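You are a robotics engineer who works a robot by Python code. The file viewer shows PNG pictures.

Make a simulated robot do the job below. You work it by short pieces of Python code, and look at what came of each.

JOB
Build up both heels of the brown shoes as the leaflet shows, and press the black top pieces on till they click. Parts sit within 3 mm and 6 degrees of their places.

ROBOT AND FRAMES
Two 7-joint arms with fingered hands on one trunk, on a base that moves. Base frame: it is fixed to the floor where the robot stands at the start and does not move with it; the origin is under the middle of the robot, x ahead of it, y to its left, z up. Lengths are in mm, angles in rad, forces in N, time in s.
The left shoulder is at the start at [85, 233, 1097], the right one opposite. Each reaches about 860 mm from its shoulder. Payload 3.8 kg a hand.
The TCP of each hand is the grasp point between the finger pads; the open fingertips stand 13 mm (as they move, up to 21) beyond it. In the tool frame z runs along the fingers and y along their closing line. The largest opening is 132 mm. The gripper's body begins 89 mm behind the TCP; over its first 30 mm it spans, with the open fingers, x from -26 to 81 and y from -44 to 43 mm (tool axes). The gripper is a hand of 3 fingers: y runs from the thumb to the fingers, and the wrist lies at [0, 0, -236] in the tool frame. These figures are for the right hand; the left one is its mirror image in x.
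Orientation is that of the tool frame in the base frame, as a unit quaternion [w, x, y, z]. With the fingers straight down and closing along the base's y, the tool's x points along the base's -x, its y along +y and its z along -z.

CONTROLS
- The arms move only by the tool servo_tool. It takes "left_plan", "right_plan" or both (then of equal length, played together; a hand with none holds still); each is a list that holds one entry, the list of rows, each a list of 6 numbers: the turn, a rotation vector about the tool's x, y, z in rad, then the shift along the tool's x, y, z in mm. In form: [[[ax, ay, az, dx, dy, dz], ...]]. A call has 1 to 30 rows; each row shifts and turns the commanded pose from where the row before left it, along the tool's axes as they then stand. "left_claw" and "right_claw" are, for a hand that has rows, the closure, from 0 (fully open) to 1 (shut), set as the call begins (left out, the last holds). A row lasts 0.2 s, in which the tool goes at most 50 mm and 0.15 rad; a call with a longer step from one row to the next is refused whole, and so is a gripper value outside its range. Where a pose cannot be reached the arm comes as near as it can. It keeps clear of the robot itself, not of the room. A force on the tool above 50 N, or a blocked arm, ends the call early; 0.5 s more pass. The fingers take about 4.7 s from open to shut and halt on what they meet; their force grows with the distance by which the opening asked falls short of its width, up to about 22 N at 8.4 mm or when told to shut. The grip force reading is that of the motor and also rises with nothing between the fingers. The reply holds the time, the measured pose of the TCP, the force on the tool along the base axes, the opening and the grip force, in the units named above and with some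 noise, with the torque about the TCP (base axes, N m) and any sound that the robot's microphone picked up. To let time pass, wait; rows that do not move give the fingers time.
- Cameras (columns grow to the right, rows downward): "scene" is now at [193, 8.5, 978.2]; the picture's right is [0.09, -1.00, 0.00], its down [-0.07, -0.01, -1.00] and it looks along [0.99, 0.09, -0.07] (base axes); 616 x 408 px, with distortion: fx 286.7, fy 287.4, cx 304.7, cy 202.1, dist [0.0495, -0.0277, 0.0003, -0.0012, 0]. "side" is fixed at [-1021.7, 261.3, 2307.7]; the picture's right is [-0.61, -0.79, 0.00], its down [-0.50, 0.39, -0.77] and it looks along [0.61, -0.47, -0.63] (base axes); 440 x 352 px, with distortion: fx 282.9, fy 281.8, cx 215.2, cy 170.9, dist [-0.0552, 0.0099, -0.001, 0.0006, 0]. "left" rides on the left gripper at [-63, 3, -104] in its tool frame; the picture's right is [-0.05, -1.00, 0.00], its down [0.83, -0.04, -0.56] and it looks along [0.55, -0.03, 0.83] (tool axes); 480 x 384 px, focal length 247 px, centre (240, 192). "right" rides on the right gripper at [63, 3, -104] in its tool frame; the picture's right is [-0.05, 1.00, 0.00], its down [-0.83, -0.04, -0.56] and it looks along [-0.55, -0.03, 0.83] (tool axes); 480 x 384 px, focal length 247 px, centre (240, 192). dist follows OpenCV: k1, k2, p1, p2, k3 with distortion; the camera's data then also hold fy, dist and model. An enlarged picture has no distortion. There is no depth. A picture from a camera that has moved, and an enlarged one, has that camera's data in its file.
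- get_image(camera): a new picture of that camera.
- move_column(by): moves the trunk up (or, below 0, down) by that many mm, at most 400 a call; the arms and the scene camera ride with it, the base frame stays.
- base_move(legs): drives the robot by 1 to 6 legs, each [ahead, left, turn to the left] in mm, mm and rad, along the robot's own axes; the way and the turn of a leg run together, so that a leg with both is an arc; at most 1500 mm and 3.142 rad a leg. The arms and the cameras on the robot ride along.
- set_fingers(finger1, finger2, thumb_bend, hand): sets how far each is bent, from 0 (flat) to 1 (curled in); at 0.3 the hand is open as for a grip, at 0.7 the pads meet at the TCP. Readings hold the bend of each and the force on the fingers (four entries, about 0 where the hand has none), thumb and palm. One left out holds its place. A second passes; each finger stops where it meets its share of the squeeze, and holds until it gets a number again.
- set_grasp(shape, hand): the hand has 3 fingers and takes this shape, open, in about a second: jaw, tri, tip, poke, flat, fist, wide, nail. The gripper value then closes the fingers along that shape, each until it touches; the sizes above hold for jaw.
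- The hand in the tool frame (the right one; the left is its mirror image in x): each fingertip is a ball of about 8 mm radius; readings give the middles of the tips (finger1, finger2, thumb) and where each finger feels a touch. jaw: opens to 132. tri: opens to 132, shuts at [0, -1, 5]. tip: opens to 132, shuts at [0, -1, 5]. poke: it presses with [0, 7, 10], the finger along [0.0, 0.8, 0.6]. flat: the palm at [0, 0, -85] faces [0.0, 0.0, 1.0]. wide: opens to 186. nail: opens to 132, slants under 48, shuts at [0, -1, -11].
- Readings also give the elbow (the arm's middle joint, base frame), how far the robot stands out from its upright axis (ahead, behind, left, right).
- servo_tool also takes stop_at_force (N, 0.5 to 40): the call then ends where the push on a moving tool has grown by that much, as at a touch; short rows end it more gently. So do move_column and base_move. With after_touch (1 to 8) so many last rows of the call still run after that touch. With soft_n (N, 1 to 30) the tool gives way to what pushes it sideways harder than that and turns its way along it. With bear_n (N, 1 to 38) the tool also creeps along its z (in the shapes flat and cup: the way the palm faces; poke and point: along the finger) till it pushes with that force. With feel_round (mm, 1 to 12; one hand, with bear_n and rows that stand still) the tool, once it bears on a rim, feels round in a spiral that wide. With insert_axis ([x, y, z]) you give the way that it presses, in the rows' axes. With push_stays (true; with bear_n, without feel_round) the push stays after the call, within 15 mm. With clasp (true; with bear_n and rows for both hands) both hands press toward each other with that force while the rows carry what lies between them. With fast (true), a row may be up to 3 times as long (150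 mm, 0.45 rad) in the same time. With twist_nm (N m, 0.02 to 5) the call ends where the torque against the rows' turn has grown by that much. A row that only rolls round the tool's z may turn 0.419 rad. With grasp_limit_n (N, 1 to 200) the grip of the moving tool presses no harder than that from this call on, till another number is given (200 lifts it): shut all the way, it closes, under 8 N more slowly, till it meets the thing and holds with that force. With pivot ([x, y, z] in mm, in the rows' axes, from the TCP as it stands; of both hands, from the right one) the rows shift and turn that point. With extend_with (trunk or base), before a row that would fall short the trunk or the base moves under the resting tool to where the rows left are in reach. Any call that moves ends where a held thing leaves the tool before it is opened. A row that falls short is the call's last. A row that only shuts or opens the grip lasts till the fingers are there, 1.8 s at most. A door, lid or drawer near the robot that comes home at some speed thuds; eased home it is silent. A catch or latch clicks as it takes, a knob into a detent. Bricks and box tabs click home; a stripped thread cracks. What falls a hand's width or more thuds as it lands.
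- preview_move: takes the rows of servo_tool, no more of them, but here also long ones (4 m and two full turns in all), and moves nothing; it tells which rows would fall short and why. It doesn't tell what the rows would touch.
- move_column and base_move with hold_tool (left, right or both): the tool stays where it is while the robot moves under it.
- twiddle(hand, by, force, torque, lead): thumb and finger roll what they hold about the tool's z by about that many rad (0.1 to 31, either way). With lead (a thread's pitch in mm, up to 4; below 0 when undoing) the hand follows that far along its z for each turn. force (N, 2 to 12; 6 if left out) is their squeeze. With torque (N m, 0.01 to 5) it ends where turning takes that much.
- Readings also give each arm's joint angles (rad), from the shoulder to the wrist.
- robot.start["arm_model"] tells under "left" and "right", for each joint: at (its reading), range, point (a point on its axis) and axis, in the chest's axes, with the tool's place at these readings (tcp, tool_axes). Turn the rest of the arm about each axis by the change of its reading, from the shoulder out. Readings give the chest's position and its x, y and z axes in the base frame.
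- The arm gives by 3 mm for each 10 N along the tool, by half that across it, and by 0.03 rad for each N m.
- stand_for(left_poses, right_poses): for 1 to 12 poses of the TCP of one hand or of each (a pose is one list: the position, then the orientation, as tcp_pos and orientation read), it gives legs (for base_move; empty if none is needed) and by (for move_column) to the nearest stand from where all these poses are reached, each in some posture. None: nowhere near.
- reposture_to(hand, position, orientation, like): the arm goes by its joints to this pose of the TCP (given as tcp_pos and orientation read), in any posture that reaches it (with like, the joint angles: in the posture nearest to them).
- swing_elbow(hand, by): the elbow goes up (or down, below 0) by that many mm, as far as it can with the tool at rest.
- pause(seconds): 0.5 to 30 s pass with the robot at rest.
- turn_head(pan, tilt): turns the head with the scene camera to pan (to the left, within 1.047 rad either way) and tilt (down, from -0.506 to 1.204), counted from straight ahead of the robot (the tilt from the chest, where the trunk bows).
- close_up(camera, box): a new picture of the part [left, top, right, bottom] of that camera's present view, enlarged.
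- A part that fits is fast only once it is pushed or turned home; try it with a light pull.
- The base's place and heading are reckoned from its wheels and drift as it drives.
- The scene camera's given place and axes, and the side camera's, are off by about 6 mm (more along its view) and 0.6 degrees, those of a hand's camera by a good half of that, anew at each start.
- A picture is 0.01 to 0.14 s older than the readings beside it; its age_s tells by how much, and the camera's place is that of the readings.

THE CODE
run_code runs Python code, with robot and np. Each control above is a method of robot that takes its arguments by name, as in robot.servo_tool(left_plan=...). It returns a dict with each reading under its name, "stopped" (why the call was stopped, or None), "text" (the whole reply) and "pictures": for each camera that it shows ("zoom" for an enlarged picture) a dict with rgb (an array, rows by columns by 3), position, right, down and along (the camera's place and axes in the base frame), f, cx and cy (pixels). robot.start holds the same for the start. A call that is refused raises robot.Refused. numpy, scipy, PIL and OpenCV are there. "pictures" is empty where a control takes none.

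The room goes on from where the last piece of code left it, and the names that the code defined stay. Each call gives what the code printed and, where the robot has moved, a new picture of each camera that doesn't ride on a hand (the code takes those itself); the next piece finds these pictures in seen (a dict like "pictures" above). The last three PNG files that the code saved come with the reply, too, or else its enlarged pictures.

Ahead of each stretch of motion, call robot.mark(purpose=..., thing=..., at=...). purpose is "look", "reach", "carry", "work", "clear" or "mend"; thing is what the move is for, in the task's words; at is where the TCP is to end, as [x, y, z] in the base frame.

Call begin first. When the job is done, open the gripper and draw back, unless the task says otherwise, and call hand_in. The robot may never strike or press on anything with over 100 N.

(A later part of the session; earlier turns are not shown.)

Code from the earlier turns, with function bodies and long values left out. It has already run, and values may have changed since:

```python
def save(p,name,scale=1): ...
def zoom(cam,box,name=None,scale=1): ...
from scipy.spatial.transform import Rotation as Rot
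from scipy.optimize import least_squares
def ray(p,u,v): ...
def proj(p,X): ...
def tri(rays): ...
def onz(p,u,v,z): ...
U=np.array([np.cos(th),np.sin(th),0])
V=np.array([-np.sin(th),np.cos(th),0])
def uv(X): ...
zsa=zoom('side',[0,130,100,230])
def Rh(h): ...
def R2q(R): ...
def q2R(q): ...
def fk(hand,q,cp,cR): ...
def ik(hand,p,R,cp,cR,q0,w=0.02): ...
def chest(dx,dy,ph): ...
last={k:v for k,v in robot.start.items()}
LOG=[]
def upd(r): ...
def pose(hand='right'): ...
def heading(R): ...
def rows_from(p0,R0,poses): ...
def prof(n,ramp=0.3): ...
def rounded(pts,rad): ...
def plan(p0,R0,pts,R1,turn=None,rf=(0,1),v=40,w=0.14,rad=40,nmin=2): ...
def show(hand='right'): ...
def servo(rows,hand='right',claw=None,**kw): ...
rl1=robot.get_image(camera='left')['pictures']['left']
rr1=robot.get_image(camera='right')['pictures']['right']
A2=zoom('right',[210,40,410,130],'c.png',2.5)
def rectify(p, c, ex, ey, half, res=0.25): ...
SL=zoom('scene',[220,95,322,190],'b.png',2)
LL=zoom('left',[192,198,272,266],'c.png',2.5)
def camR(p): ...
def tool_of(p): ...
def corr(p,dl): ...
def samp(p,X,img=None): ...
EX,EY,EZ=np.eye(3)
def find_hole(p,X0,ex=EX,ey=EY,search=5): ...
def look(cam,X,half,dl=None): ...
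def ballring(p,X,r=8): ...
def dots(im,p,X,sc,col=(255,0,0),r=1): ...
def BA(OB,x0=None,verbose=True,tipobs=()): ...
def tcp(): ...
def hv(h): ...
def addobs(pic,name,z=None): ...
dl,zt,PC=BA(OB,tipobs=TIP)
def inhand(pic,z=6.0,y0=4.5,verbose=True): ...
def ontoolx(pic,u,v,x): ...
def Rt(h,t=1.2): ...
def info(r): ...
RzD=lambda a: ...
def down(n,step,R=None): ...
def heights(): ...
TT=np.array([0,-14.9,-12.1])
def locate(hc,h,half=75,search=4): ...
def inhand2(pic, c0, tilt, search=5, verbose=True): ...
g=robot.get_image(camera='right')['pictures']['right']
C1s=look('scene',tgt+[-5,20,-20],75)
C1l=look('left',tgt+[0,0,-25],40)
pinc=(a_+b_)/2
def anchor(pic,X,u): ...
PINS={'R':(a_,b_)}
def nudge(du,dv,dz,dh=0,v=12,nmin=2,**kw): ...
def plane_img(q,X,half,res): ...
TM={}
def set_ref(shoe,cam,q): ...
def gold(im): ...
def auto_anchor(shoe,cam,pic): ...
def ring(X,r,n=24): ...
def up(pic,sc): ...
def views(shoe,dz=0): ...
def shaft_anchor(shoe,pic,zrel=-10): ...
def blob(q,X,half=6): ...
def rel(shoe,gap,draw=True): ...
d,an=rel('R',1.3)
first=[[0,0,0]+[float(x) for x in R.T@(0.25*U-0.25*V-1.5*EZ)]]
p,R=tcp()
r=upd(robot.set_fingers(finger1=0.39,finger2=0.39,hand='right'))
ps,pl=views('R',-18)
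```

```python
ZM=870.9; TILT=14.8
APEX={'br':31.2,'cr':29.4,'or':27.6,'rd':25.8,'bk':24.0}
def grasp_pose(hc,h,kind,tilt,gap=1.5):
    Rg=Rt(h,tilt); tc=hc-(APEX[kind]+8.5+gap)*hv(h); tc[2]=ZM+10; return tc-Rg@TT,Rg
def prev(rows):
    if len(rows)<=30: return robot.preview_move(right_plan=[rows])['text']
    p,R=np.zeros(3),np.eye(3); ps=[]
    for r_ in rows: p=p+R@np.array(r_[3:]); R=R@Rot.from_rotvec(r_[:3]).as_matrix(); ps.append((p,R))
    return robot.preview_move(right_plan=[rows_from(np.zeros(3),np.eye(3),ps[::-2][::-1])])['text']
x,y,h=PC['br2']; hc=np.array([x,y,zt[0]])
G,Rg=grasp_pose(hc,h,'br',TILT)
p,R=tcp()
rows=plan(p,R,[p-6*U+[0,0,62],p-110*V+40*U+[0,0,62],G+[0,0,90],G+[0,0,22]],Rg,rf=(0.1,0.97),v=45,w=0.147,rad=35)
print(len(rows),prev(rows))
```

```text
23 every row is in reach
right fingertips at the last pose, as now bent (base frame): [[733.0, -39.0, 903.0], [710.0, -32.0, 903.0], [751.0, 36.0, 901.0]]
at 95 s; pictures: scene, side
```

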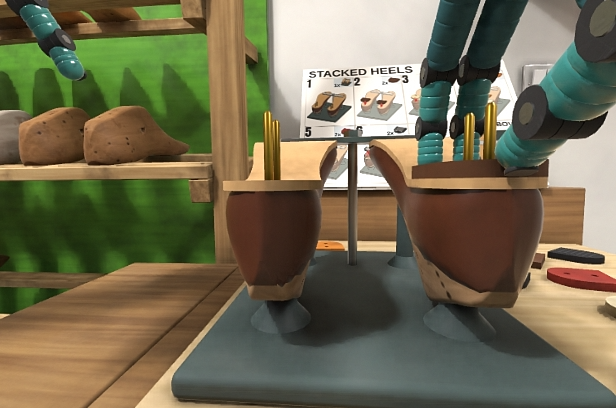

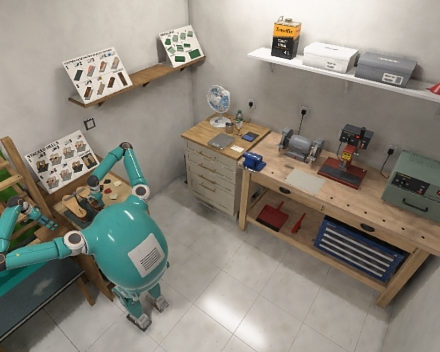

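```python
q=corr(rr1,dl)
for k,a,z in [('Rtoe',(601,436),1016),('Ltoe',(712,432),1016),('Router',(547,370),1016),('Rinner',(649,370),1016),('Linner',(686,385),1016),('bar R',(573,400),1022),('bolt',(667,397),1030),('stand BR',(530,375),886),('mat back',(500,456),871),('backfoot',(500,470),861),('leaf bottom',(500,521),970),('mat right',(270,290),871)]:
    print(k,uv(onz(q,a[0]/2,a[1]/2,z)))
qs0=seen['scene']
print('leaf TR',uv(tri([ray(zsa,820/2.5,3/2.5),ray(robot.start['pictures']['scene'],350.5,91)])[0]),'leaf BR',uv(tri([ray(q,330/2,527/2),ray(robot.start['pictures']['scene'],372,185)])[0]))
ql1=rl1; print('or2 from left cam',[uv(onz(ql1,a/2,b/2,879)) for a,b in ((752,326),(809,330))], 'Lpin',uv(onz(ql1,447/2,457/2,1014)))
def hand_spheres():
    S=[]
    for sx in (12,-12): S+=[(sx,60,5,9),(sx,63,-17,10),(sx,60,-34,10),(sx,57,-50,12),(sx,46,-68,11),(sx,35,-86,13)]
    S+=[(0,-16,-12,10),(0,-33,-24,11),(0,-46,-36,11),(0,-59,-47,13),(0,-47,-66,12),(0,-35,-86,13),(0,16,-112,30),(0,-16,-112,30),(0,0,-150,35),(0,0,-190,35),(0,0,-236,48),(66,3,-110,21),(40,3,-115,12)]
    return np.array(S,float)
BOX={'Rheel':([450,-70,890],[545,-5,985]),'Lheel':([450,42,890],[545,107,985]),'Rstack':([455,-62,970],[508,-12,1020]),'Lstack':([455,50,970],[508,100,1020]),'Rfore':([560,-80,950],[688,8,1020]),'Lfore':([560,28,950],[688,118,1020]),'bar':([610,-60,1015],[640,98,1032]),'stand':([435,-88,860],[682,125,887]),'back':([835,-380,800],[950,160,970]),'leaf':([818,-320,960],[950,110,1020]),'leaf2':([835,-320,1020],[950,110,1200]),'post':([725,185,800],[810,700,1500])}
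def clearance(p,R,rows,extra=(),skip=()):
    S=np.array(list(hand_spheres())+list(extra)); best={}
    for i,r_ in enumerate(rows):
        for k in range(2):
            pp=p+R@np.array(r_[3:])*(k+1)/2; RR=R@Rot.from_rotvec(np.array(r_[:3])*(k+1)/2).as_matrix()
            W=(pp+S[:,:3]@RR.T)@np.stack([U,V,EZ],1)
            for n,(lo,hi) in BOX.items():
                if n in skip: continue
                dd=np.linalg.norm(np.maximum(0,np.maximum(lo-W,W-hi)),axis=1)-S[:,3]; j=dd.argmin()
                if n not in best or dd[j]<best[n][0]: best[n]=(round(float(dd[j])),i,tuple(int(t) for t in S[j,:3]))
        p,R=pp,RR
    return {n:b for n,b in best.items() if b[0]<35}
p,R=tcp(); print(clearance(p,R,rows))
rows=plan(p,R,[p-6*U+[0,0,66],p-130*V+40*U+[0,0,66],G+[0,0,110],G+[0,0,22]],Rg,rf=(0.1,0.97),v=45,w=0.147,rad=30)
print(len(rows),prev(rows),clearance(p,R,rows))
```

```text
Rtoe [ 672.74  -29.55 1016.  ]
Ltoe [ 673.75   66.54 1016.  ]
Router [ 602.09  -78.17 1016.  ]
Rinner [ 606.64    3.04 1016.  ]
Linner [ 622.83   35.13 1016.  ]
bar R [ 628.32  -57.17 1022.  ]
bolt [ 623.81   15.49 1030.  ]
stand BR [689.84 -79.58 886.  ]
mat back [ 821.17 -116.26  871.  ]
backfoot [ 855.11 -116.87  861.  ]
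leaf bottom [ 829.76 -120.48  970.  ]
mat right [ 580.65 -345.78  871.  ]
leaf TR [ 975.03 -312.29 1229.3 ] leaf BR [ 827.34 -316.87  969.77]
or2 from left cam [array([710.98,  69.4 , 879.  ]), array([759.23,  68.33, 879.  ])] Lpin [ 470.95   82.44 1014.  ]
{'Rheel': (-3, 0, (0, -16, -12)), 'Rstack': (-2, 0, (0, -16, -12)), 'Rfore': (6, 14, (0, -59, -47)), 'bar': (24, 13, (0, -59, -47)), 'back': (33, 22, (66, 3, -110)), 'leaf': (5, 20, (66, 3, -110)), 'leaf2': (21, 18, (66, 3, -110))}
23 every row is in reach
right fingertips at the last pose, as now bent (base frame): [[733.0, -39.0, 903.0], [710.0, -32.0, 903.0], [751.0, 36.0, 901.0]] {'Rheel': (-3, 0, (0, -16, -12)), 'Rstack': (-2, 0, (0, -16, -12)), 'Rfore': (15, 15, (0, -59, -47)), 'bar': (33, 14, (0, -59, -47)), 'back': (33, 22, (66, 3, -110)), 'leaf': (6, 20, (66, 3, -110)), 'leaf2': (21, 18, (66, 3, -110))}
at 95 s; pictures: scene, side
```

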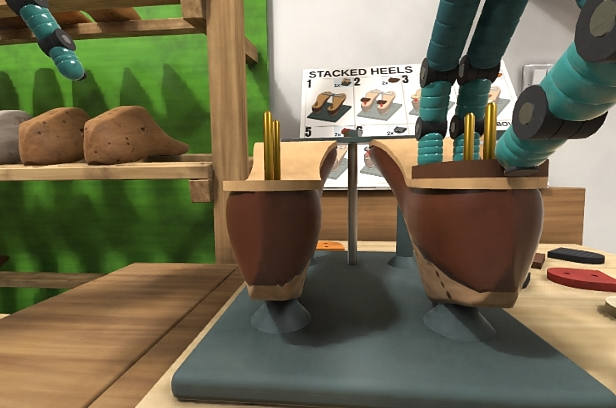

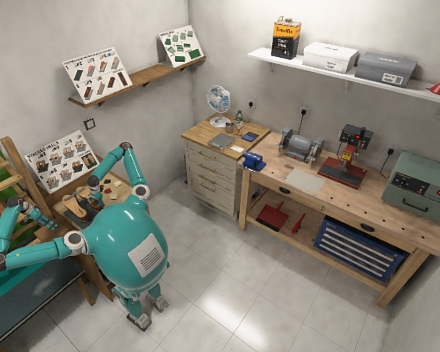

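```python
BOX['leaf']=([823,-320,960],[950,110,990]); BOX['leaf2']=([835,-320,990],[950,110,1030]); BOX['leaf3']=([857,-320,1030],[950,110,1230])
BOX['Rfore']=([560,-80,950],[680,8,1020]); BOX['Lfore']=([560,28,950],[680,118,1020])
def mark(purpose,thing,at): robot.mark(purpose=purpose,thing=thing,at=[round(float(x),1) for x in at])
mark('reach','brown heel piece',G)
r=servo(rows); info(r); print(last['right_joint angles'],heights())
hc,h,z_=locate(hc,h,search=7); save(z_,'a.png',1.5)
G,Rg=grasp_pose(hc,h,'br',TILT); print(G-tcp()[0])
```

```text
right t 100.2 p [743.9  19.2 895.7] hd -112.56 tilt [ -5.72 -13.58] F [0.0, -0.4, 0.2] M [-0.01, 0.01, -0.01] w 63.1 gf 0.1 stop: None
   tcp [743.59  18.22 896.11] ff [0.0, 0.0, 0.0, 0.1, 0.0, 0.1] tips [[12.5, 58.9, 4.4], [-12.1, 58.6, 4.5], [0.2, -17.7, -11.3]] touch None mean None []
[2.204, 0.834, -1.81, 1.096, 1.937, -1.616, 2.882] [36.0, 35.9, 31.6]
   piece [736.18  -1.89 881.41] sp 21.92 hd -112.65 r 2.70 2.72 e 0.04 0.02
[  1.71   1.76 -23.11]
at 100 s; pictures: scene, side, a.png
```

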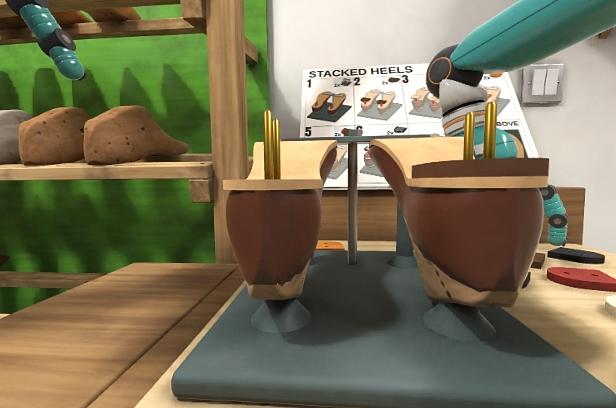

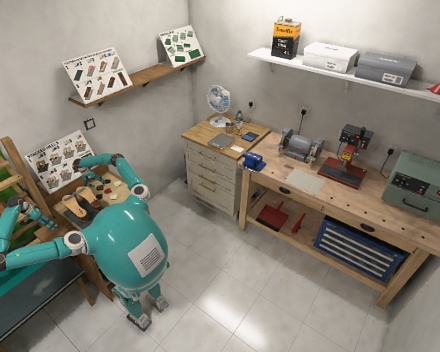

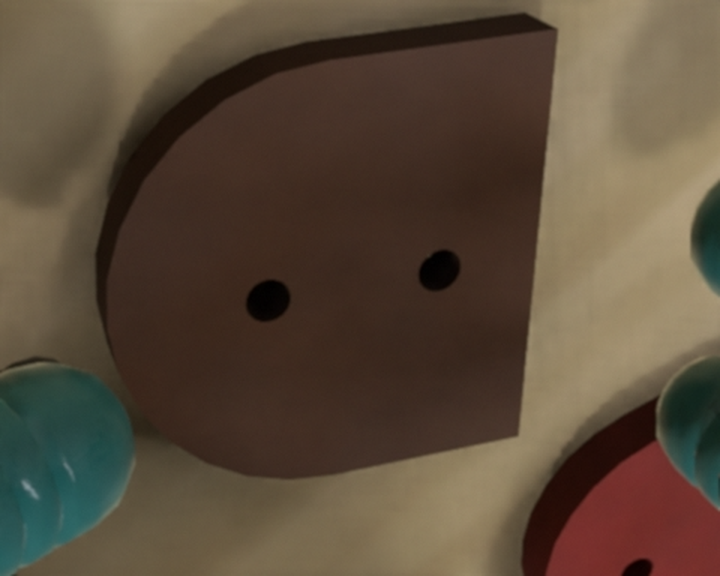

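```python
print(ontoolx(z_,133/1.5,452/1.5,0), ontoolx(g,441/2,388/2,0))
TT=np.array([0,-17.2,-11.4]); TILT=14.6
def descend(hc,h,kind,tilt=None,gap=1.5):
    G,Rg=grasp_pose(hc,h,kind,TILT if tilt is None else tilt,gap); p,R=tcp()
    rows=plan(p,R,[G+[0,0,12],G+[0,0,4]],Rg,v=5,rad=6)+down(6,1.2,Rg)
    r=servo(rows,stop_at_force=2); info(r); print('   heights',heights())
    return zoom('right',[180,100,400,260],'a.png',1.5)
z_=descend(hc,h,'br'); inhand2(z_,[0,22,-2],TILT)
```

```text
[  0.    -8.1  -12.22] [  0.    -8.16 -10.53]
right t 102.6 p [744.3  18.8 874.4] hd -112.54 tilt [ -5.69 -13.46] F [-0.7, 0.5, 1.1] M [0.02, -0.02, 0.0] w 62.1 gf 0.3 stop: stopped in row 9 (right hand): the force on the tool changed by as much as was asked; the commanded pose now lies on the row's line, as far along as the tool got
   tcp [744.24  18.63 874.85] ff [0.1, 0.0, 0.0, 0.0, 0.8, 0.0] tips [[12.5, 58.9, 4.4], [-12.1, 58.6, 4.5], [0.5, -16.7, -11.3]] touch [None, None, [1.4, -14.8, -1.1]] mean None ["stopped in row 9 (right hand): the force on the tool changed by as much as was asked; the commanded pose now lies on the row's line, as far along as the tool got"]
   heights [14.7, 14.6, 10.6]
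   in hand [ 0.74 23.36 -1.64] sp 21.71 ang 0.03 scaled [-0.15 23.62 -0.19] rad 2.64 e 0.02
at 103 s; pictures: scene, side, a.png
```

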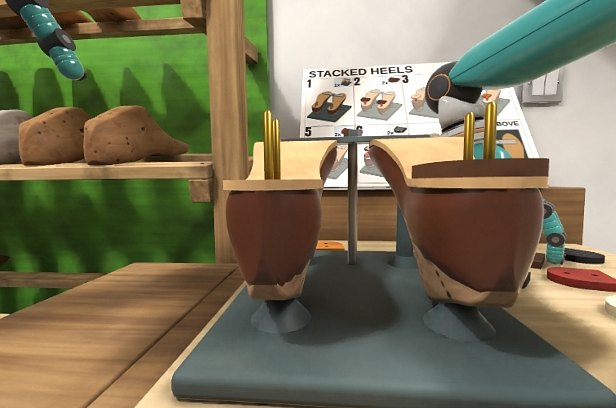

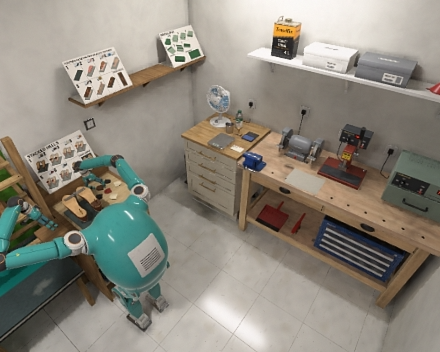

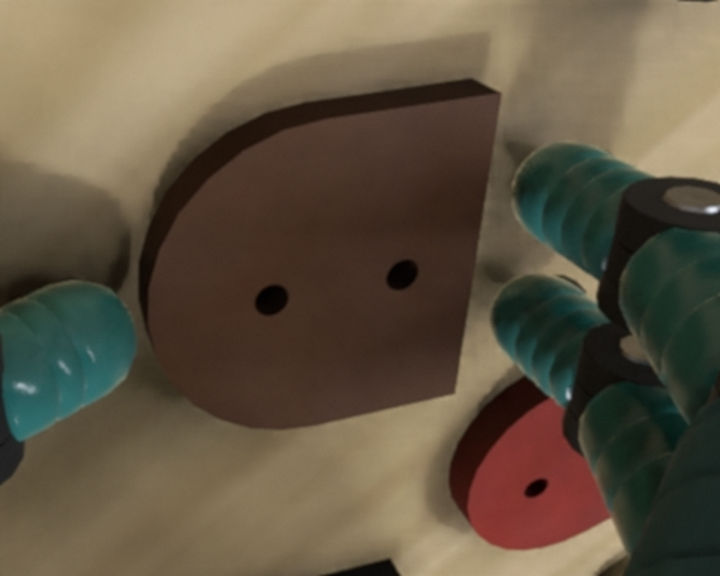

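```python
R=tcp()[1]
r=servo([[np.radians(1.5),0,0]+[float(x) for x in R.T@[0,0,-0.8]]],pivot=[0,-14.8,-1.1]); info(r); print(heights())
def close(b=0.52,wait=1.0):
    r=upd(robot.set_fingers(finger1=b,finger2=b,hand='right')); show(); info(r)
    if wait: r=upd(robot.pause(seconds=wait)); show(); info(r)
    print('   heights',heights())
    return zoom('right',[180,100,400,260],'a.png',1.5)
z_=close(); inhand2(z_,[0,20,-2],13.1)
```

```text
right t 103.1 p [744.1  17.8 873.3] hd -112.52 tilt [ -4.79 -11.81] F [-0.4, -0.1, 2.0] M [0.02, -0.05, 0.0] w 62.6 gf 0.5 stop: None
   tcp [745.11  18.43 874.84] ff [0.1, 0.1, 0.1, 0.1, 1.1, 0.1] tips [[12.5, 58.9, 4.4], [-12.1, 58.6, 4.5], [0.5, -16.7, -11.3]] touch [None, None, [0.2, -14.2, -1.2]] mean None []
[12.8, 12.6, 11.2]
right t 104.3 p [744.4  15.9 875.2] hd -112.52 tilt [ -5.08 -12.11] F [-1.1, -0.7, 3.4] M [-0.11, 0.05, -0.04] w 54.8 gf 2.8 stop: None
   tcp [744.95  17.05 874.42] ff [2.1, 1.8, 0.0, 0.0, 2.3, 0.0] tips [[12.4, 50.0, 5.6], [-11.9, 49.9, 6.1], [-0.5, -17.4, -11.0]] touch [[10.9, 48.1, 10.2], [-12.3, 49.8, 11.4], [-1.2, -11.2, -6.3]] mean [-0.67, -0.75, 2.34] []
right t 105.3 p [744.4  16.  875.2] hd -112.54 tilt [ -4.97 -12.13] F [0.0, -1.0, 2.2] M [-0.13, 0.04, 0.01] w 54.9 gf 2.7 stop: None
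   tcp [744.98  17.18 874.3 ] ff [2.2, 1.6, 0.0, 0.0, 2.0, 0.0] tips [[12.4, 50.0, 5.6], [-11.9, 49.9, 6.1], [-0.5, -17.4, -11.0]] touch [[11.0, 48.0, 10.0], [-11.5, 50.4, 11.9], [-0.3, -10.9, -6.1]] mean [-0.85, -1.53, 3.2] []
   heights [9.4, 8.9, 10.1]
   in hand [-0.05 19.61 -2.09] sp 21.99 ang 0.22 scaled [-0.09 19.62 -2.02] rad 2.69 e 0.03
at 105 s; pictures: scene, side, a.png
```

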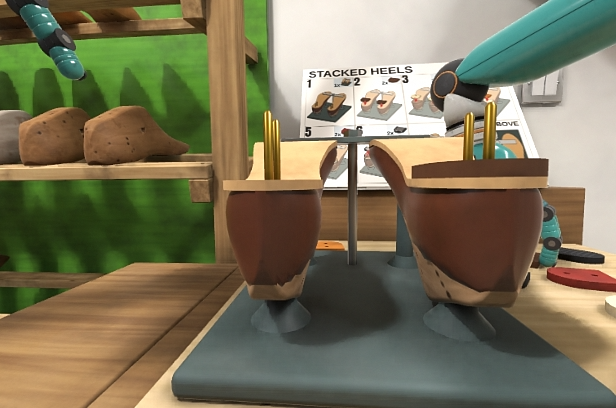

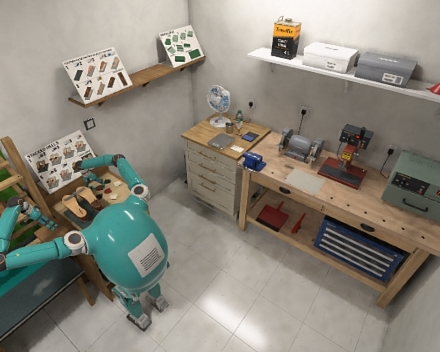

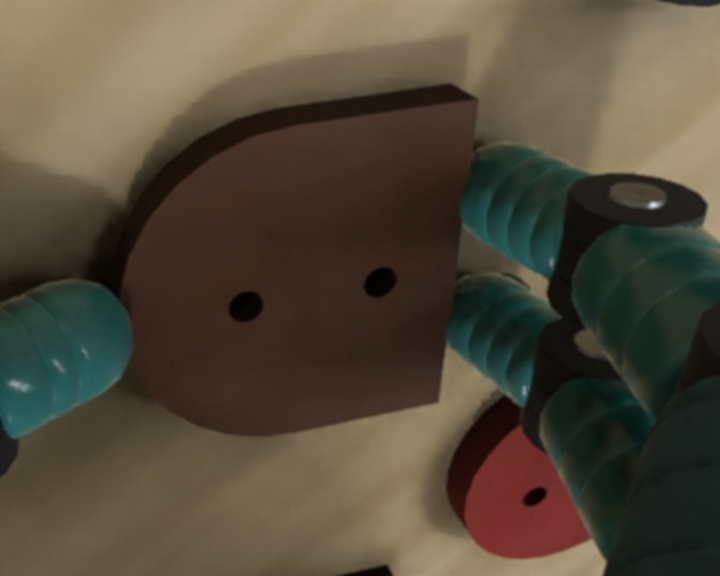

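```python
def wedge():
    t=last.get('right_touch'); c=np.array(last['right_fingertips'])
    if not LOG[-1].get('right_touch') or any(x is None for x in t): print('   touch missing',LOG[-1].get('right_touch')); return None
    t=np.array(t); f=t[:2].mean(0); fc=c[:2].mean(0); line=np.degrees(np.arctan2(f[2]-t[2,2],f[1]-t[2,1]))
    wt=np.degrees(np.arctan2(t[2,2]-c[2,2],t[2,1]-c[2,1]))-line; wf=np.degrees(np.arctan2(f[2]-fc[2],fc[1]-f[1]))+line
    print('   line %.1f wedge thumb %.0f fingers %.0f'%(line,wt,wf)); return line,wt,wf
qa=corr(A2,dl); cL=(onz(qa,1097/2.5,535/2.5,1014)+onz(qa,1068/2.5,637/2.5,1014))/2+(pinc-(onz(qa,577/2.5,565/2.5,1014)+onz(qa,569/2.5,667/2.5,1014))/2); print(cL,uv(cL-pinc))
mark('carry','brown heel piece',cL-19*U-[0,0,33])
r=servo(down(3,-3)); info(r); wedge()
z_=zoom('right',[180,100,400,260],'a.png',1.5); ch,ang=inhand2(z_,[0,19,-2],13.3)
```

```text
[ 448.16  198.54 1014.08] [ -0.49 111.35   0.  ]
right t 106.2 p [744.1  17.4 883.6] hd -112.51 tilt [ -4.92 -11.9 ] F [-0.8, 0.1, -0.4] M [-0.03, 0.01, -0.02] w 54.2 gf 2.3 stop: None
   tcp [744.66  17.25 882.43] ff [1.2, 0.7, 0.0, 0.1, 1.8, 0.0] tips [[12.2, 48.7, 6.0], [-12.4, 48.8, 5.4], [0.1, -18.5, -10.7]] touch [[11.2, 42.3, 5.3], [-11.7, 41.9, 5.0], [-1.0, -10.9, -7.3]] mean None []
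   line 13.2 wedge thumb 11 fingers 8
   in hand [ 0.24 18.33 -2.16] sp 22.11 ang -0.64 scaled [ 0.56 18.26 -2.69] rad 2.66 e 0.03
at 106 s; pictures: scene, side, a.png
```

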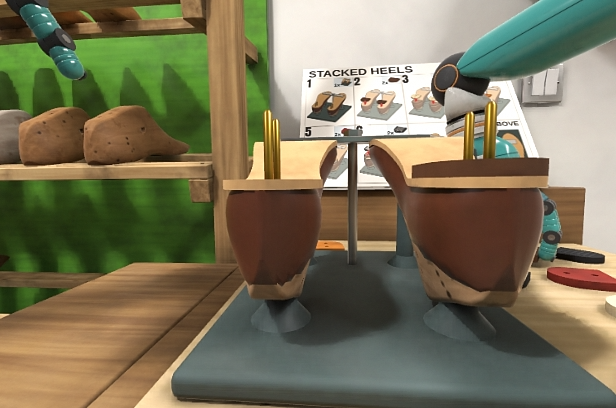

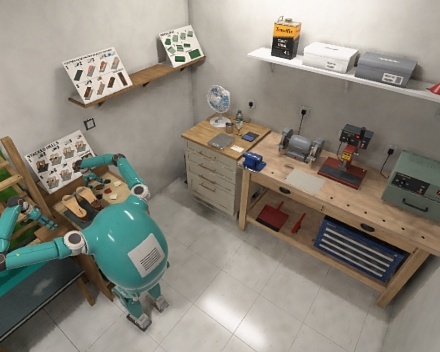

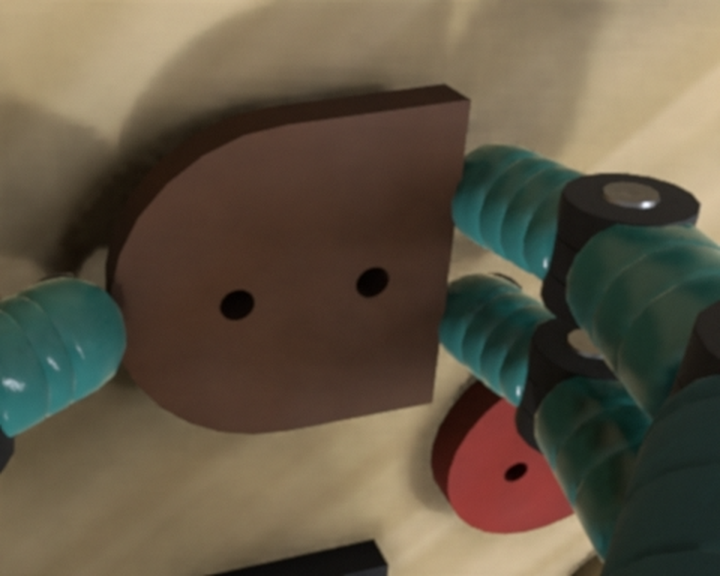

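```python
PINS['L']=(cL-11*hv(15.1),cL+11*hv(15.1))
qs=anchor(SL,PINS['L'][0],(583/2,119/2)); ql=anchor(LL,PINS['L'][0],(471/2.5,438/2.5))
print(proj(qs,PINS['L'][1])*2,proj(ql,PINS['L'][1])*2.5)
for cam,qq,pic in(('scene',qs,SL),('left',ql,LL)):
    set_ref('L',cam,qq); TM['L',cam,'off']=qq['position']-pic['position']
PIECE=[(x,y,-2+0.24*(y-18)+4,7) for x in(-21,0,21) for y in (0,18,35)]
def hover_pose(shoe,ch,ang,tilt,gap=5):
    Rg=Rt(14.6-ang,tilt); return sum(PINS[shoe])/2+[0,0,gap+8]-Rg@ch,Rg
def run(rows,**kw):
    n=len(rows)
    if n<=30: return servo(rows,**kw)
    raise ValueError(n)
T,Rg=hover_pose('L',ch,ang,13.2)
p,R=tcp()
w1=p+[0,0,110]-15*V; w2=530*U-110*V+[0,0,1055]
rows=plan(p,R,[w1,w2,T+[0,0,30],T],Rg,rf=(0.03,0.88),v=27,w=0.14,rad=45)
print(len(rows),prev(rows),clearance(p,R,rows,PIECE))
```

```text
[650.99 193.88] [715.68 448.71]
26 every row is in reach
right fingertips at the last pose, as now bent (base frame): [[476.0, 219.0, 1025.0], [482.0, 196.0, 1025.0], [412.0, 190.0, 1027.0]] {'Lheel': (30, 25, (-21, 35, 6)), 'Rstack': (27, 18, (-21, 18, 2)), 'Lstack': (-5, 25, (-21, 35, 6)), 'Rfore': (19, 9, (0, -59, -47)), 'Lfore': (25, 25, (12, 60, 5)), 'bar': (24, 10, (0, -59, -47)), 'back': (31, 0, (66, 3, -110)), 'leaf': (14, 0, (66, 3, -110)), 'leaf2': (23, 3, (66, 3, -110))}
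at 106 s; pictures: scene, side
```

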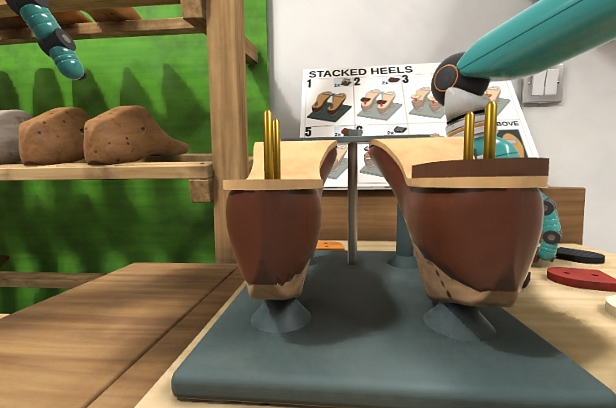

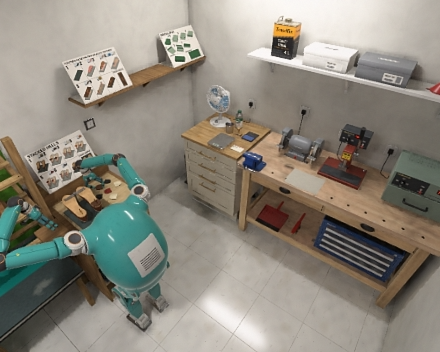

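```python
def applyc(pic,c):
    Rc,off=c; q=dict(pic); q['position']=pic['position']+off
    for k in('right','down','along'): q[k]=Rc@pic[k]
    return q
def fitcam(pic,shoe,us):
    def f(x): 
        q=applyc(pic,(Rot.from_rotvec(x[:3]).as_matrix(),x[3:]))
        return np.r_[(proj(q,np.array(PINS[shoe]))-np.array(us)).ravel()/0.4,x[:3]/0.012,x[3:]/6]
    s=least_squares(f,np.zeros(6),x_scale=[.01]*3+[5]*3); print(shoe,np.degrees(s.x[:3]),s.x[3:],s.fun[:4]); return Rot.from_rotvec(s.x[:3]).as_matrix(),s.x[3:]
for shoe,cam,pic,us in(('L','scene',SL,[(583/2,119/2),(655/2,196/2)]),('L','left',LL,[(471/2.5,438/2.5),(712/2.5,446/2.5)]),('R','scene',C1s,[(441/2,312/2),(267/2,399/2)]),('R','left',C1l,[(478/2.5,340/2.5),(675/2.5,346/2.5)])):
    c_=fitcam(pic,shoe,us); set_ref(shoe,cam,applyc(pic,c_)); TM[shoe,cam,'c']=c_
def views(shoe,dz=0):
    c=sum(PINS[shoe])/2+[0,0,dz]
    return applyc(look('scene',c,75),TM[shoe,'scene','c']),applyc(look('left',c,40),TM[shoe,'left','c'])
r=run(rows); info(r); wedge()
d,an=rel('L',5)
```

```text
L [-0.   -0.07  0.43] [ 5.19  0.84 -3.31] [ 0.14  0.07 -0.16 -0.07]
L [-0.03 -0.59 -0.04] [1.84 3.33 4.02] [-0.14 -0.26  0.15  0.27]
R [ 0.08 -0.08 -0.12] [ 8.05  4.71 -4.31] [-0.09  0.09  0.1  -0.1 ]
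R [-0.04 -0.43  0.16] [1.13 6.18 3.64] [-0.38 -0.21  0.39  0.21]
right t 111.7 p [ 432.9  195.1 1019.6] hd 15.31 tilt [12.48  3.22] F [-0.5, 0.5, -0.2] M [0.01, -0.01, 0.01] w 54.1 gf 2.4 stop: None
   tcp [ 432.34  197.26 1019.97] ff [1.5, 0.6, 0.0, 0.1, 1.9, 0.0] tips [[12.2, 48.7, 6.0], [-12.4, 48.8, 5.4], [0.1, -18.5, -10.7]] touch [[10.4, 42.3, 4.9], [-12.5, 41.7, 4.5], [-0.8, -10.8, -7.2]] mean None []
   line 12.7 wedge thumb 12 fingers 4
   anchor scene shift 0.35 -0.20 score 0.79 0.88
   shaft shift [0.98 0.88]
   hole rel [4.12 1.23 4.09] r 2.85 2.80 e 0.10 0.08
   hole rel [3.99 1.11 4.43] r 2.54 2.79 e 0.27 0.08
   REL [4.06 1.17 4.26] yaw -0.31 pitch 0.87
at 112 s; pictures: scene, side, b.png, c.png
```

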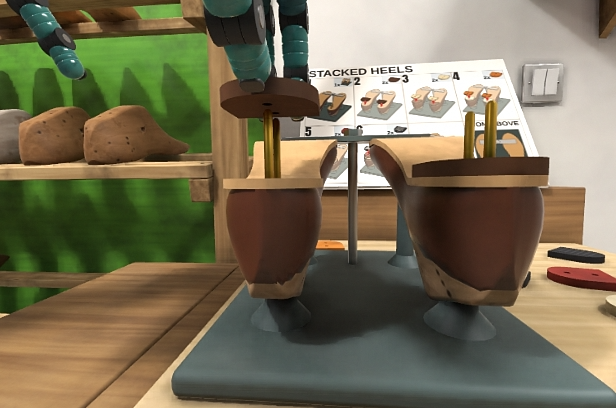

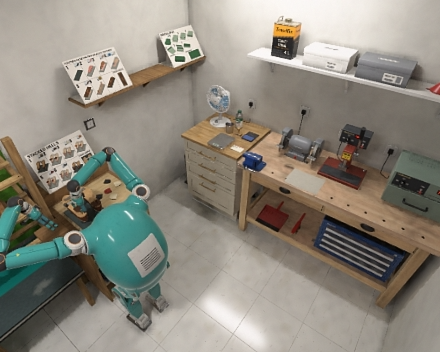

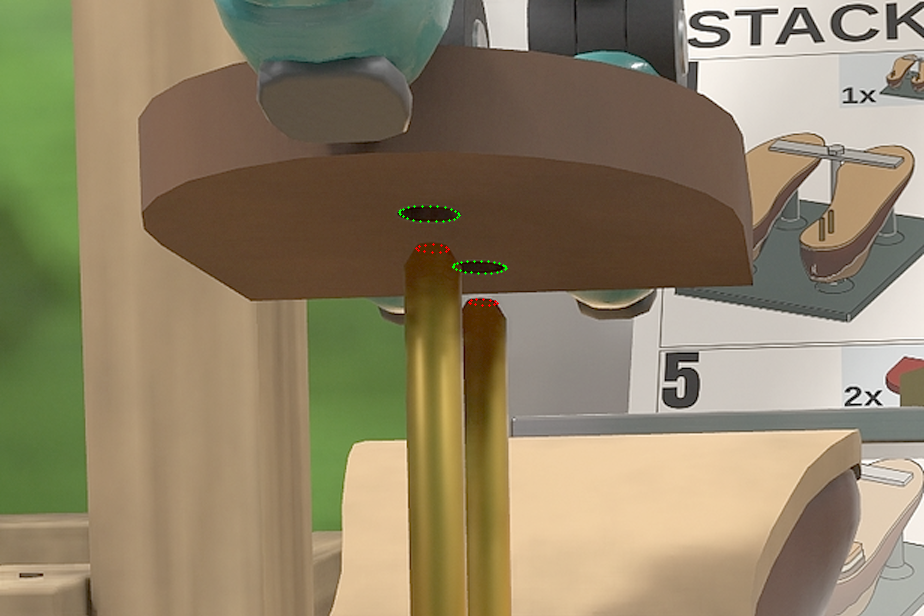

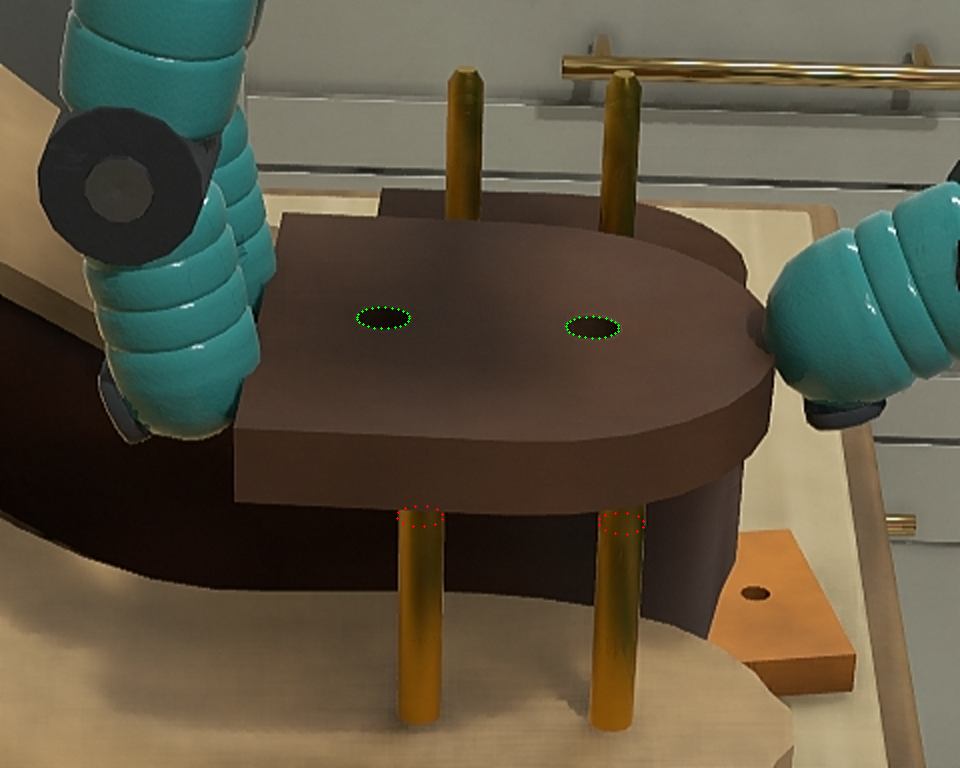

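```python
ZSH=-16
_sa=shaft_anchor
def shaft_anchor(shoe,pic): return _sa(shoe,pic,ZSH)
def insert(d,travel,force=3):
    p,R=tcp(); rest=travel+d[2]-6-4; n=max(1,int(np.ceil(rest/3.2)))
    first=[[0,0,0]+[float(x) for x in R.T@(-d[0]*U-d[1]*V-1.5*EZ)]]
    r=servo(first+down(3,1.5)+(down(n,rest/n) if rest>0.5 else [])+down(4,1.3),stop_at_force=force); info(r); print('   moved',uv(tcp()[0]-p),'of',travel+d[2])
def snap(shoe,dz=-18):
    ps,pl=views(shoe,dz); save(ps,'b.png',1.5); save(up(pl,1.5)[::-1,::-1].copy(),'c.png')
CAL=[]
def note_cal(shoe,d):
    pa,Ra=tcp(); pb,Rb=pose(); e=uv((pa+pb)/2+Ra@ch-sum(PINS[shoe])/2)-[0,0,8]-d; CAL.append((shoe,e)); print('   reading minus true',e)
note_cal('L',d)
r=nudge(-d[0],-d[1],1.6-d[2],-an*0.7)
d,an=rel('L',1.6); note_cal('L',d)
if np.hypot(d[0],d[1])<0.9 and abs(an)<2:
    insert(d,35); snap('L')
```

```text
reading minus true [-2.49  1.24  0.2 ]
right t 112.4 p [ 428.8  192.4 1017. ] hd 15.24 tilt [12.49  3.21] F [0.2, 0.1, -0.3] M [0.01, 0.0, 0.02] w 54.1 gf 1.5 stop: None
   anchor scene shift 0.35 -0.35 score 0.71 0.89
   shaft shift [0.78 0.78]
   hole rel [-0.33 -0.88  0.55] r 2.76 2.80 e 0.56 0.08
   hole rel [-0.45 -0.59  0.84] r 2.76 2.80 e 0.12 0.09
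   REL [-0.39 -0.74  0.69] yaw 0.75 pitch 0.76
   reading minus true [-2.55  1.09  0.35]
right t 116.5 p [428.3 193.2 982. ] hd 15.32 tilt [12.57  3.15] F [-1.2, 0.0, 0.0] M [-0.01, 0.0, -0.01] w 54.1 gf 2.2 stop: stopped in row 17 (right hand): the force on the tool changed by as much as was asked; the commanded pose now lies on the row's line, as far along as the tool got
   tcp [430.04 194.81 980.77] ff [1.6, 0.9, 0.0, 0.2, 1.8, 0.0] tips [[12.2, 48.7, 6.0], [-12.4, 48.8, 5.4], [0.1, -18.5, -10.7]] touch [[12.0, 41.9, 5.4], [-10.0, 46.9, 9.0], [-1.1, -10.5, -6.4]] mean None ["stopped in row 17 (right hand): the force on the tool changed by as much as was asked; the commanded pose now lies on the row's line, as far along as the tool got"]
   moved [  1.48   0.78 -35.01] of 35.69499601717263
at 116 s; pictures: scene, side, b.png, c.png
```

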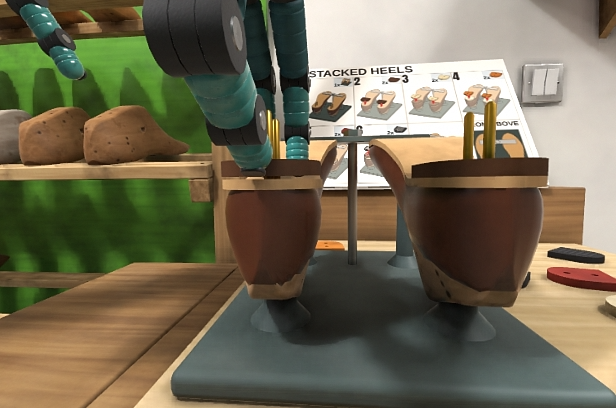

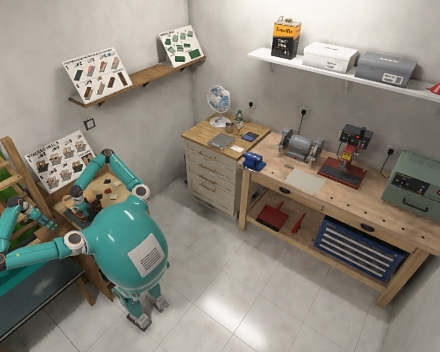

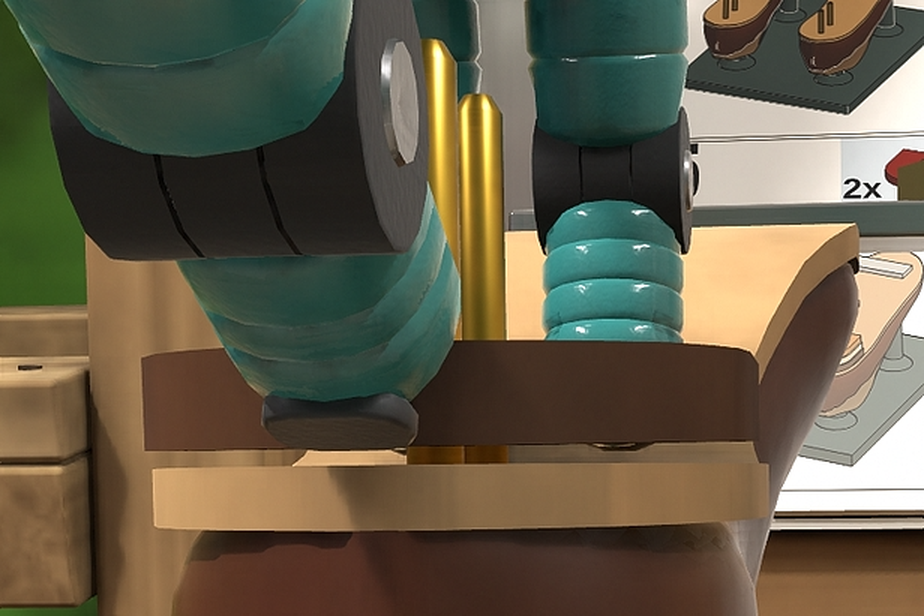

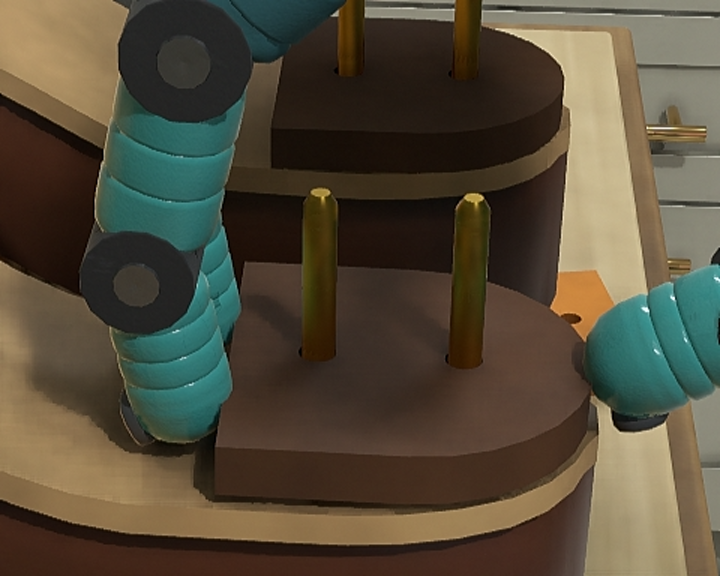

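```python
OPEN={'br':0.39,'cr':0.405,'or':0.415,'rd':0.425,'bk':0.435}
def release(thing,nextkind):
    p,R=tcp(); mark('clear',thing,[p[0],p[1],1045])
    r=upd(robot.set_fingers(finger1=OPEN[nextkind],finger2=OPEN[nextkind],hand='right')); show(); info(r)
release('brown heel piece','cr')
TILT=13.6
x,y,h=PC['cr2']; hc=np.array([x,y,zt[0]]); G,Rg=grasp_pose(hc,h,'cr',TILT)
p,R=tcp()
def atz(p,z): return np.array([p[0],p[1],z])
rows=plan(p,R,[atz(p-6*U,1050),520*U-110*V+[0,0,1050],G+[0,0,80],G+[0,0,22]],Rg,rf=(0.1,0.95),v=45,w=0.147,rad=30)
pv=prev(rows); cl=clearance(p,R,rows); print(len(rows),pv,cl)
assert pv.startswith('every') and all(v[0]>10 for k,v in cl.items() if k[0]!='L')
mark('reach','cream heel piece',G)
r=servo(rows); info(r); print(heights())
hc,h,z_=locate(hc,h,half=100,search=7); save(z_,'a.png',1.5); snap('L')
```

```text
right t 117.5 p [428.3 193.2 982. ] hd 15.24 tilt [12.49  3.21] F [-0.9, -0.8, 1.6] M [0.03, -0.03, 0.0] w 62.7 gf 0.6 stop: None
   tcp [430.13 194.82 980.73] ff [0.1, 0.5, 0.1, 0.0, 0.2, 0.0] tips [[12.4, 57.2, 5.5], [-12.1, 57.6, 6.1], [0.1, -18.5, -10.7]] touch [None, [-9.4, 59.3, 14.5], None] mean [-0.18, -0.06, 0.28] []
17 every row is in reach
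right fingertips at the last pose, as now bent (base frame): [[688.0, -87.0, 904.0], [712.0, -89.0, 904.0], [694.0, -164.0, 903.0]] {'Lheel': (-2, 0, (0, -16, -12)), 'Rstack': (28, 5, (0, -16, -12)), 'Lstack': (-3, 0, (0, -16, -12)), 'Rfore': (20, 8, (12, 60, 5)), 'Lfore': (25, 0, (12, 60, 5))}
right t 121.3 p [ 695.7 -144.2  896.7] hd 86.09 tilt [ 1.04 13.85] F [0.6, 0.7, 0.0] M [0.01, -0.03, -0.03] w 63.1 gf 0.1 stop: None
   tcp [ 696.8  -142.61  896.35] ff [0.1, 0.0, 0.0, 0.0, 0.1, 0.1] tips [[12.2, 58.1, 4.7], [-12.3, 57.6, 5.4], [0.1, -18.5, -10.7]] touch None mean None []
[34.7, 34.0, 31.4]
   piece [ 696.94 -123.97  881.41] sp 21.83 hd 85.67 r 2.67 2.67 e 0.03 0.03
at 121 s; pictures: scene, side, a.png, b.png, c.png
```

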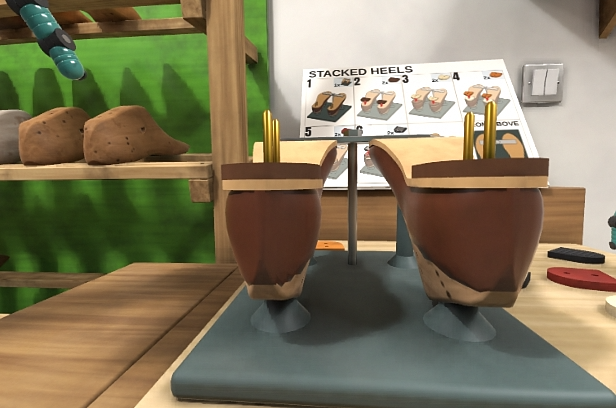

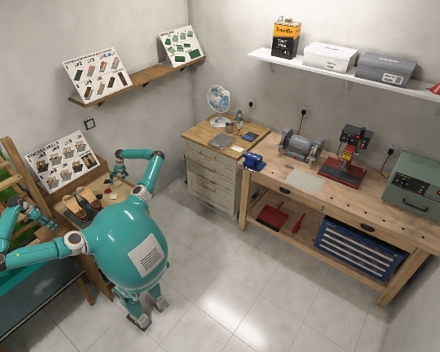

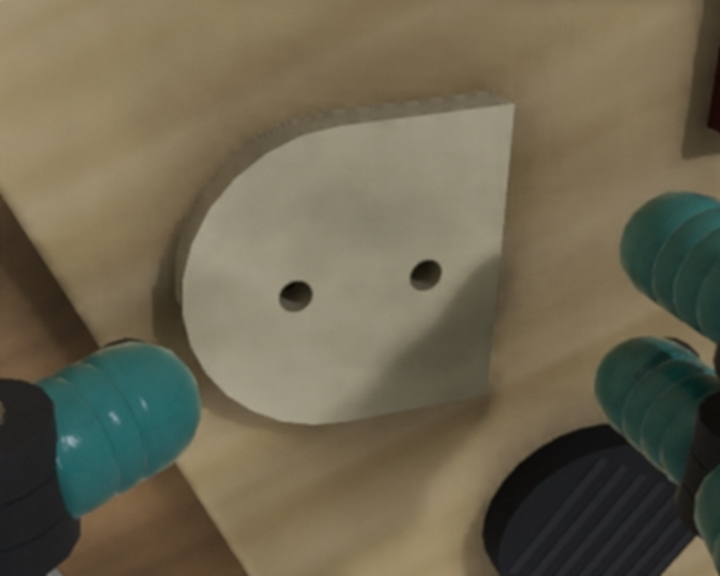

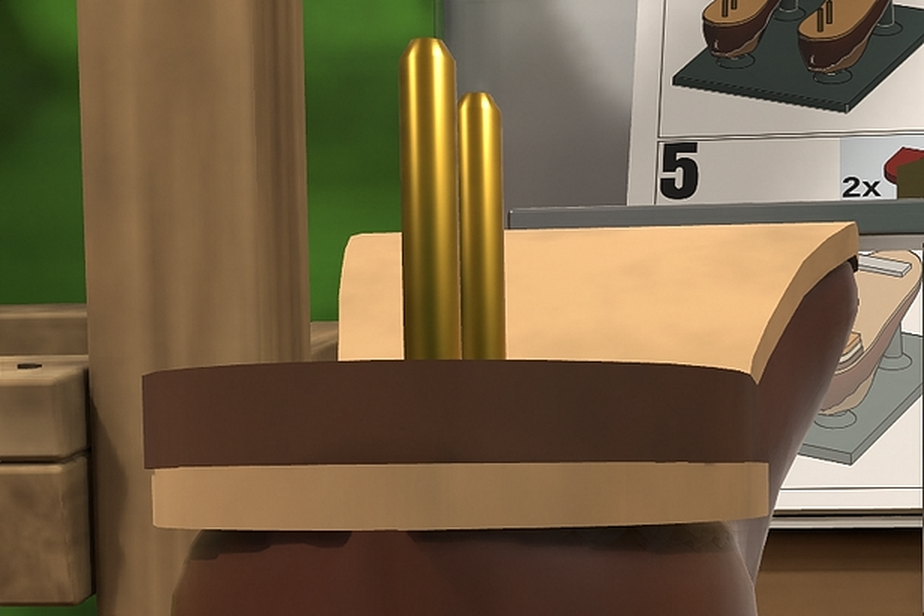

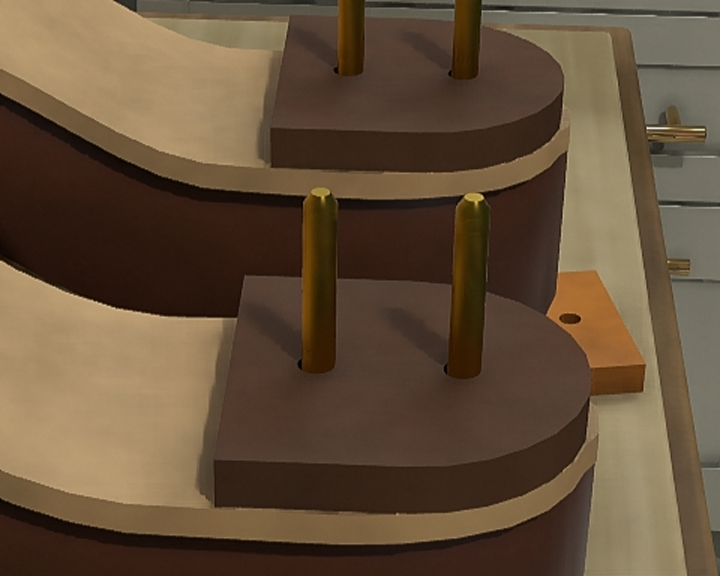

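```python
q=corr(z_,dl); print('apex',(onz(q,184/1.5,314/1.5,zt[0])-hc)@hv(h),'flat',(onz(q,501/1.5,262/1.5,zt[0])-hc)@hv(h),ontoolx(z_,200/1.5,405/1.5,0))
TT=np.array([0,-17.7,-11.0])
def tilt_for(kind): 
    L=APEX[kind]+23.5+16.5; return np.degrees(np.arcsin((5.2-TT[2])/(L+0.8)))
def descend(hc,h,kind,gap=1.5,gp=None):
    G,Rg=(gp or grasp_pose)(hc,h,kind,tilt_for(kind),gap); p,R=tcp()
    rows=plan(p,R,[G+[0,0,12],G+[0,0,4]],Rg,v=5,rad=6)+down(6,1.2,Rg)+down(1,0.4,Rg)
    r=servo(rows,stop_at_force=2,after_touch=1); info(r); print('   heights',heights())
    return zoom('right',[180,100,400,260],'a.png',1.5)
print(tilt_for('cr'))
z_=descend(hc,h,'cr'); c_,a_=inhand2(z_,[0,21,-1],tilt_for('cr'))
assert max(heights())<14.5 and heights()[2]<12.5 and abs(c_[0])<2.5
z_=close(wait=0.5)
mark('carry','cream heel piece',cL-17*U-[0,0,25])
r=servo(down(3,-3)); info(r); wd=wedge()
z_=zoom('right',[180,100,400,260],'a.png',1.5); ch,ang=inhand2(z_,[0,16,-2],13.3)
```

```text
apex -28.799488841669444 flat 24.06640677265258 [  0.    -9.51 -11.02]
13.342363797088236
right t 124.1 p [ 694.1 -144.3  874.9] hd 86.09 tilt [ 1.02 13.06] F [-0.1, -0.6, 1.8] M [-0.02, -0.01, -0.02] w 62.5 gf 0.5 stop: None
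   tcp [ 695.05 -145.95  875.14] ff [0.1, 0.0, 0.0, 0.1, 1.3, 0.0] tips [[12.2, 58.1, 4.7], [-12.3, 57.6, 5.4], [0.1, -16.7, -11.1]] touch [None, None, [2.2, -15.4, -0.7]] mean None ['a touch in row 10; it went on from row 12']
   heights [13.1, 12.4, 11.2]
   in hand [-0.95 21.52 -0.88] sp 22.02 ang -0.34 scaled [-0.89 21.5  -0.97] rad 2.70 e 0.04
right t 125.6 p [ 694.  -145.1  876.3] hd 85.60 tilt [ 0.85 13.17] F [-1.0, 1.4, 1.7] M [0.0, -0.01, 0.01] w 52.2 gf 4.6 stop: None
   tcp [ 696.09 -144.54  875.72] ff [2.1, 2.3, 0.0, 0.0, 5.0, 0.1] tips [[11.0, 45.7, 6.0], [-11.5, 46.0, 5.6], [-0.3, -18.8, -11.7]] touch [[11.7, 39.3, 5.1], [-12.1, 40.9, 6.8], [-1.1, -14.2, -4.5]] mean [-0.29, -0.08, 2.0] []
right t 126.1 p [ 694.1 -145.5  876.3] hd 85.75 tilt [ 1.18 13.4 ] F [0.2, 1.1, 2.7] M [0.02, 0.01, -0.04] w 52.2 gf 5.0 stop: None
   tcp [ 694.61 -144.89  876.38] ff [2.4, 2.5, 0.0, 0.0, 5.1, 0.1] tips [[11.0, 45.7, 6.0], [-11.5, 46.0, 5.6], [0.1, -18.6, -11.0]] touch [[11.8, 39.3, 4.5], [-10.5, 42.6, 8.5], [0.0, -12.8, -5.6]] mean [-0.48, 1.22, 2.64] []
   heights [10.1, 10.6, 11.9]
right t 126.9 p [ 694.7 -146.5  881.9] hd 85.74 tilt [ 1.07 13.29] F [-1.0, 0.6, 0.1] M [-0.01, 0.02, 0.01] w 52.3 gf 3.0 stop: None
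   tcp [ 694.59 -144.74  882.43] ff [1.6, 1.5, 0.0, 0.0, 2.8, 0.0] tips [[11.8, 44.2, 6.1], [-11.9, 45.2, 5.6], [0.0, -20.3, -10.5]] touch [[12.3, 37.7, 5.0], [-12.4, 37.6, 5.1], [-1.1, -14.1, -5.6]] mean None []
   line 11.6 wedge thumb 27 fingers 5
   in hand [ 0.09 14.3  -2.4 ] sp 22.01 ang -1.85 scaled [ 0.13 14.29 -2.47] rad 2.67 e 0.04
at 127 s; pictures: scene, side, a.png
```

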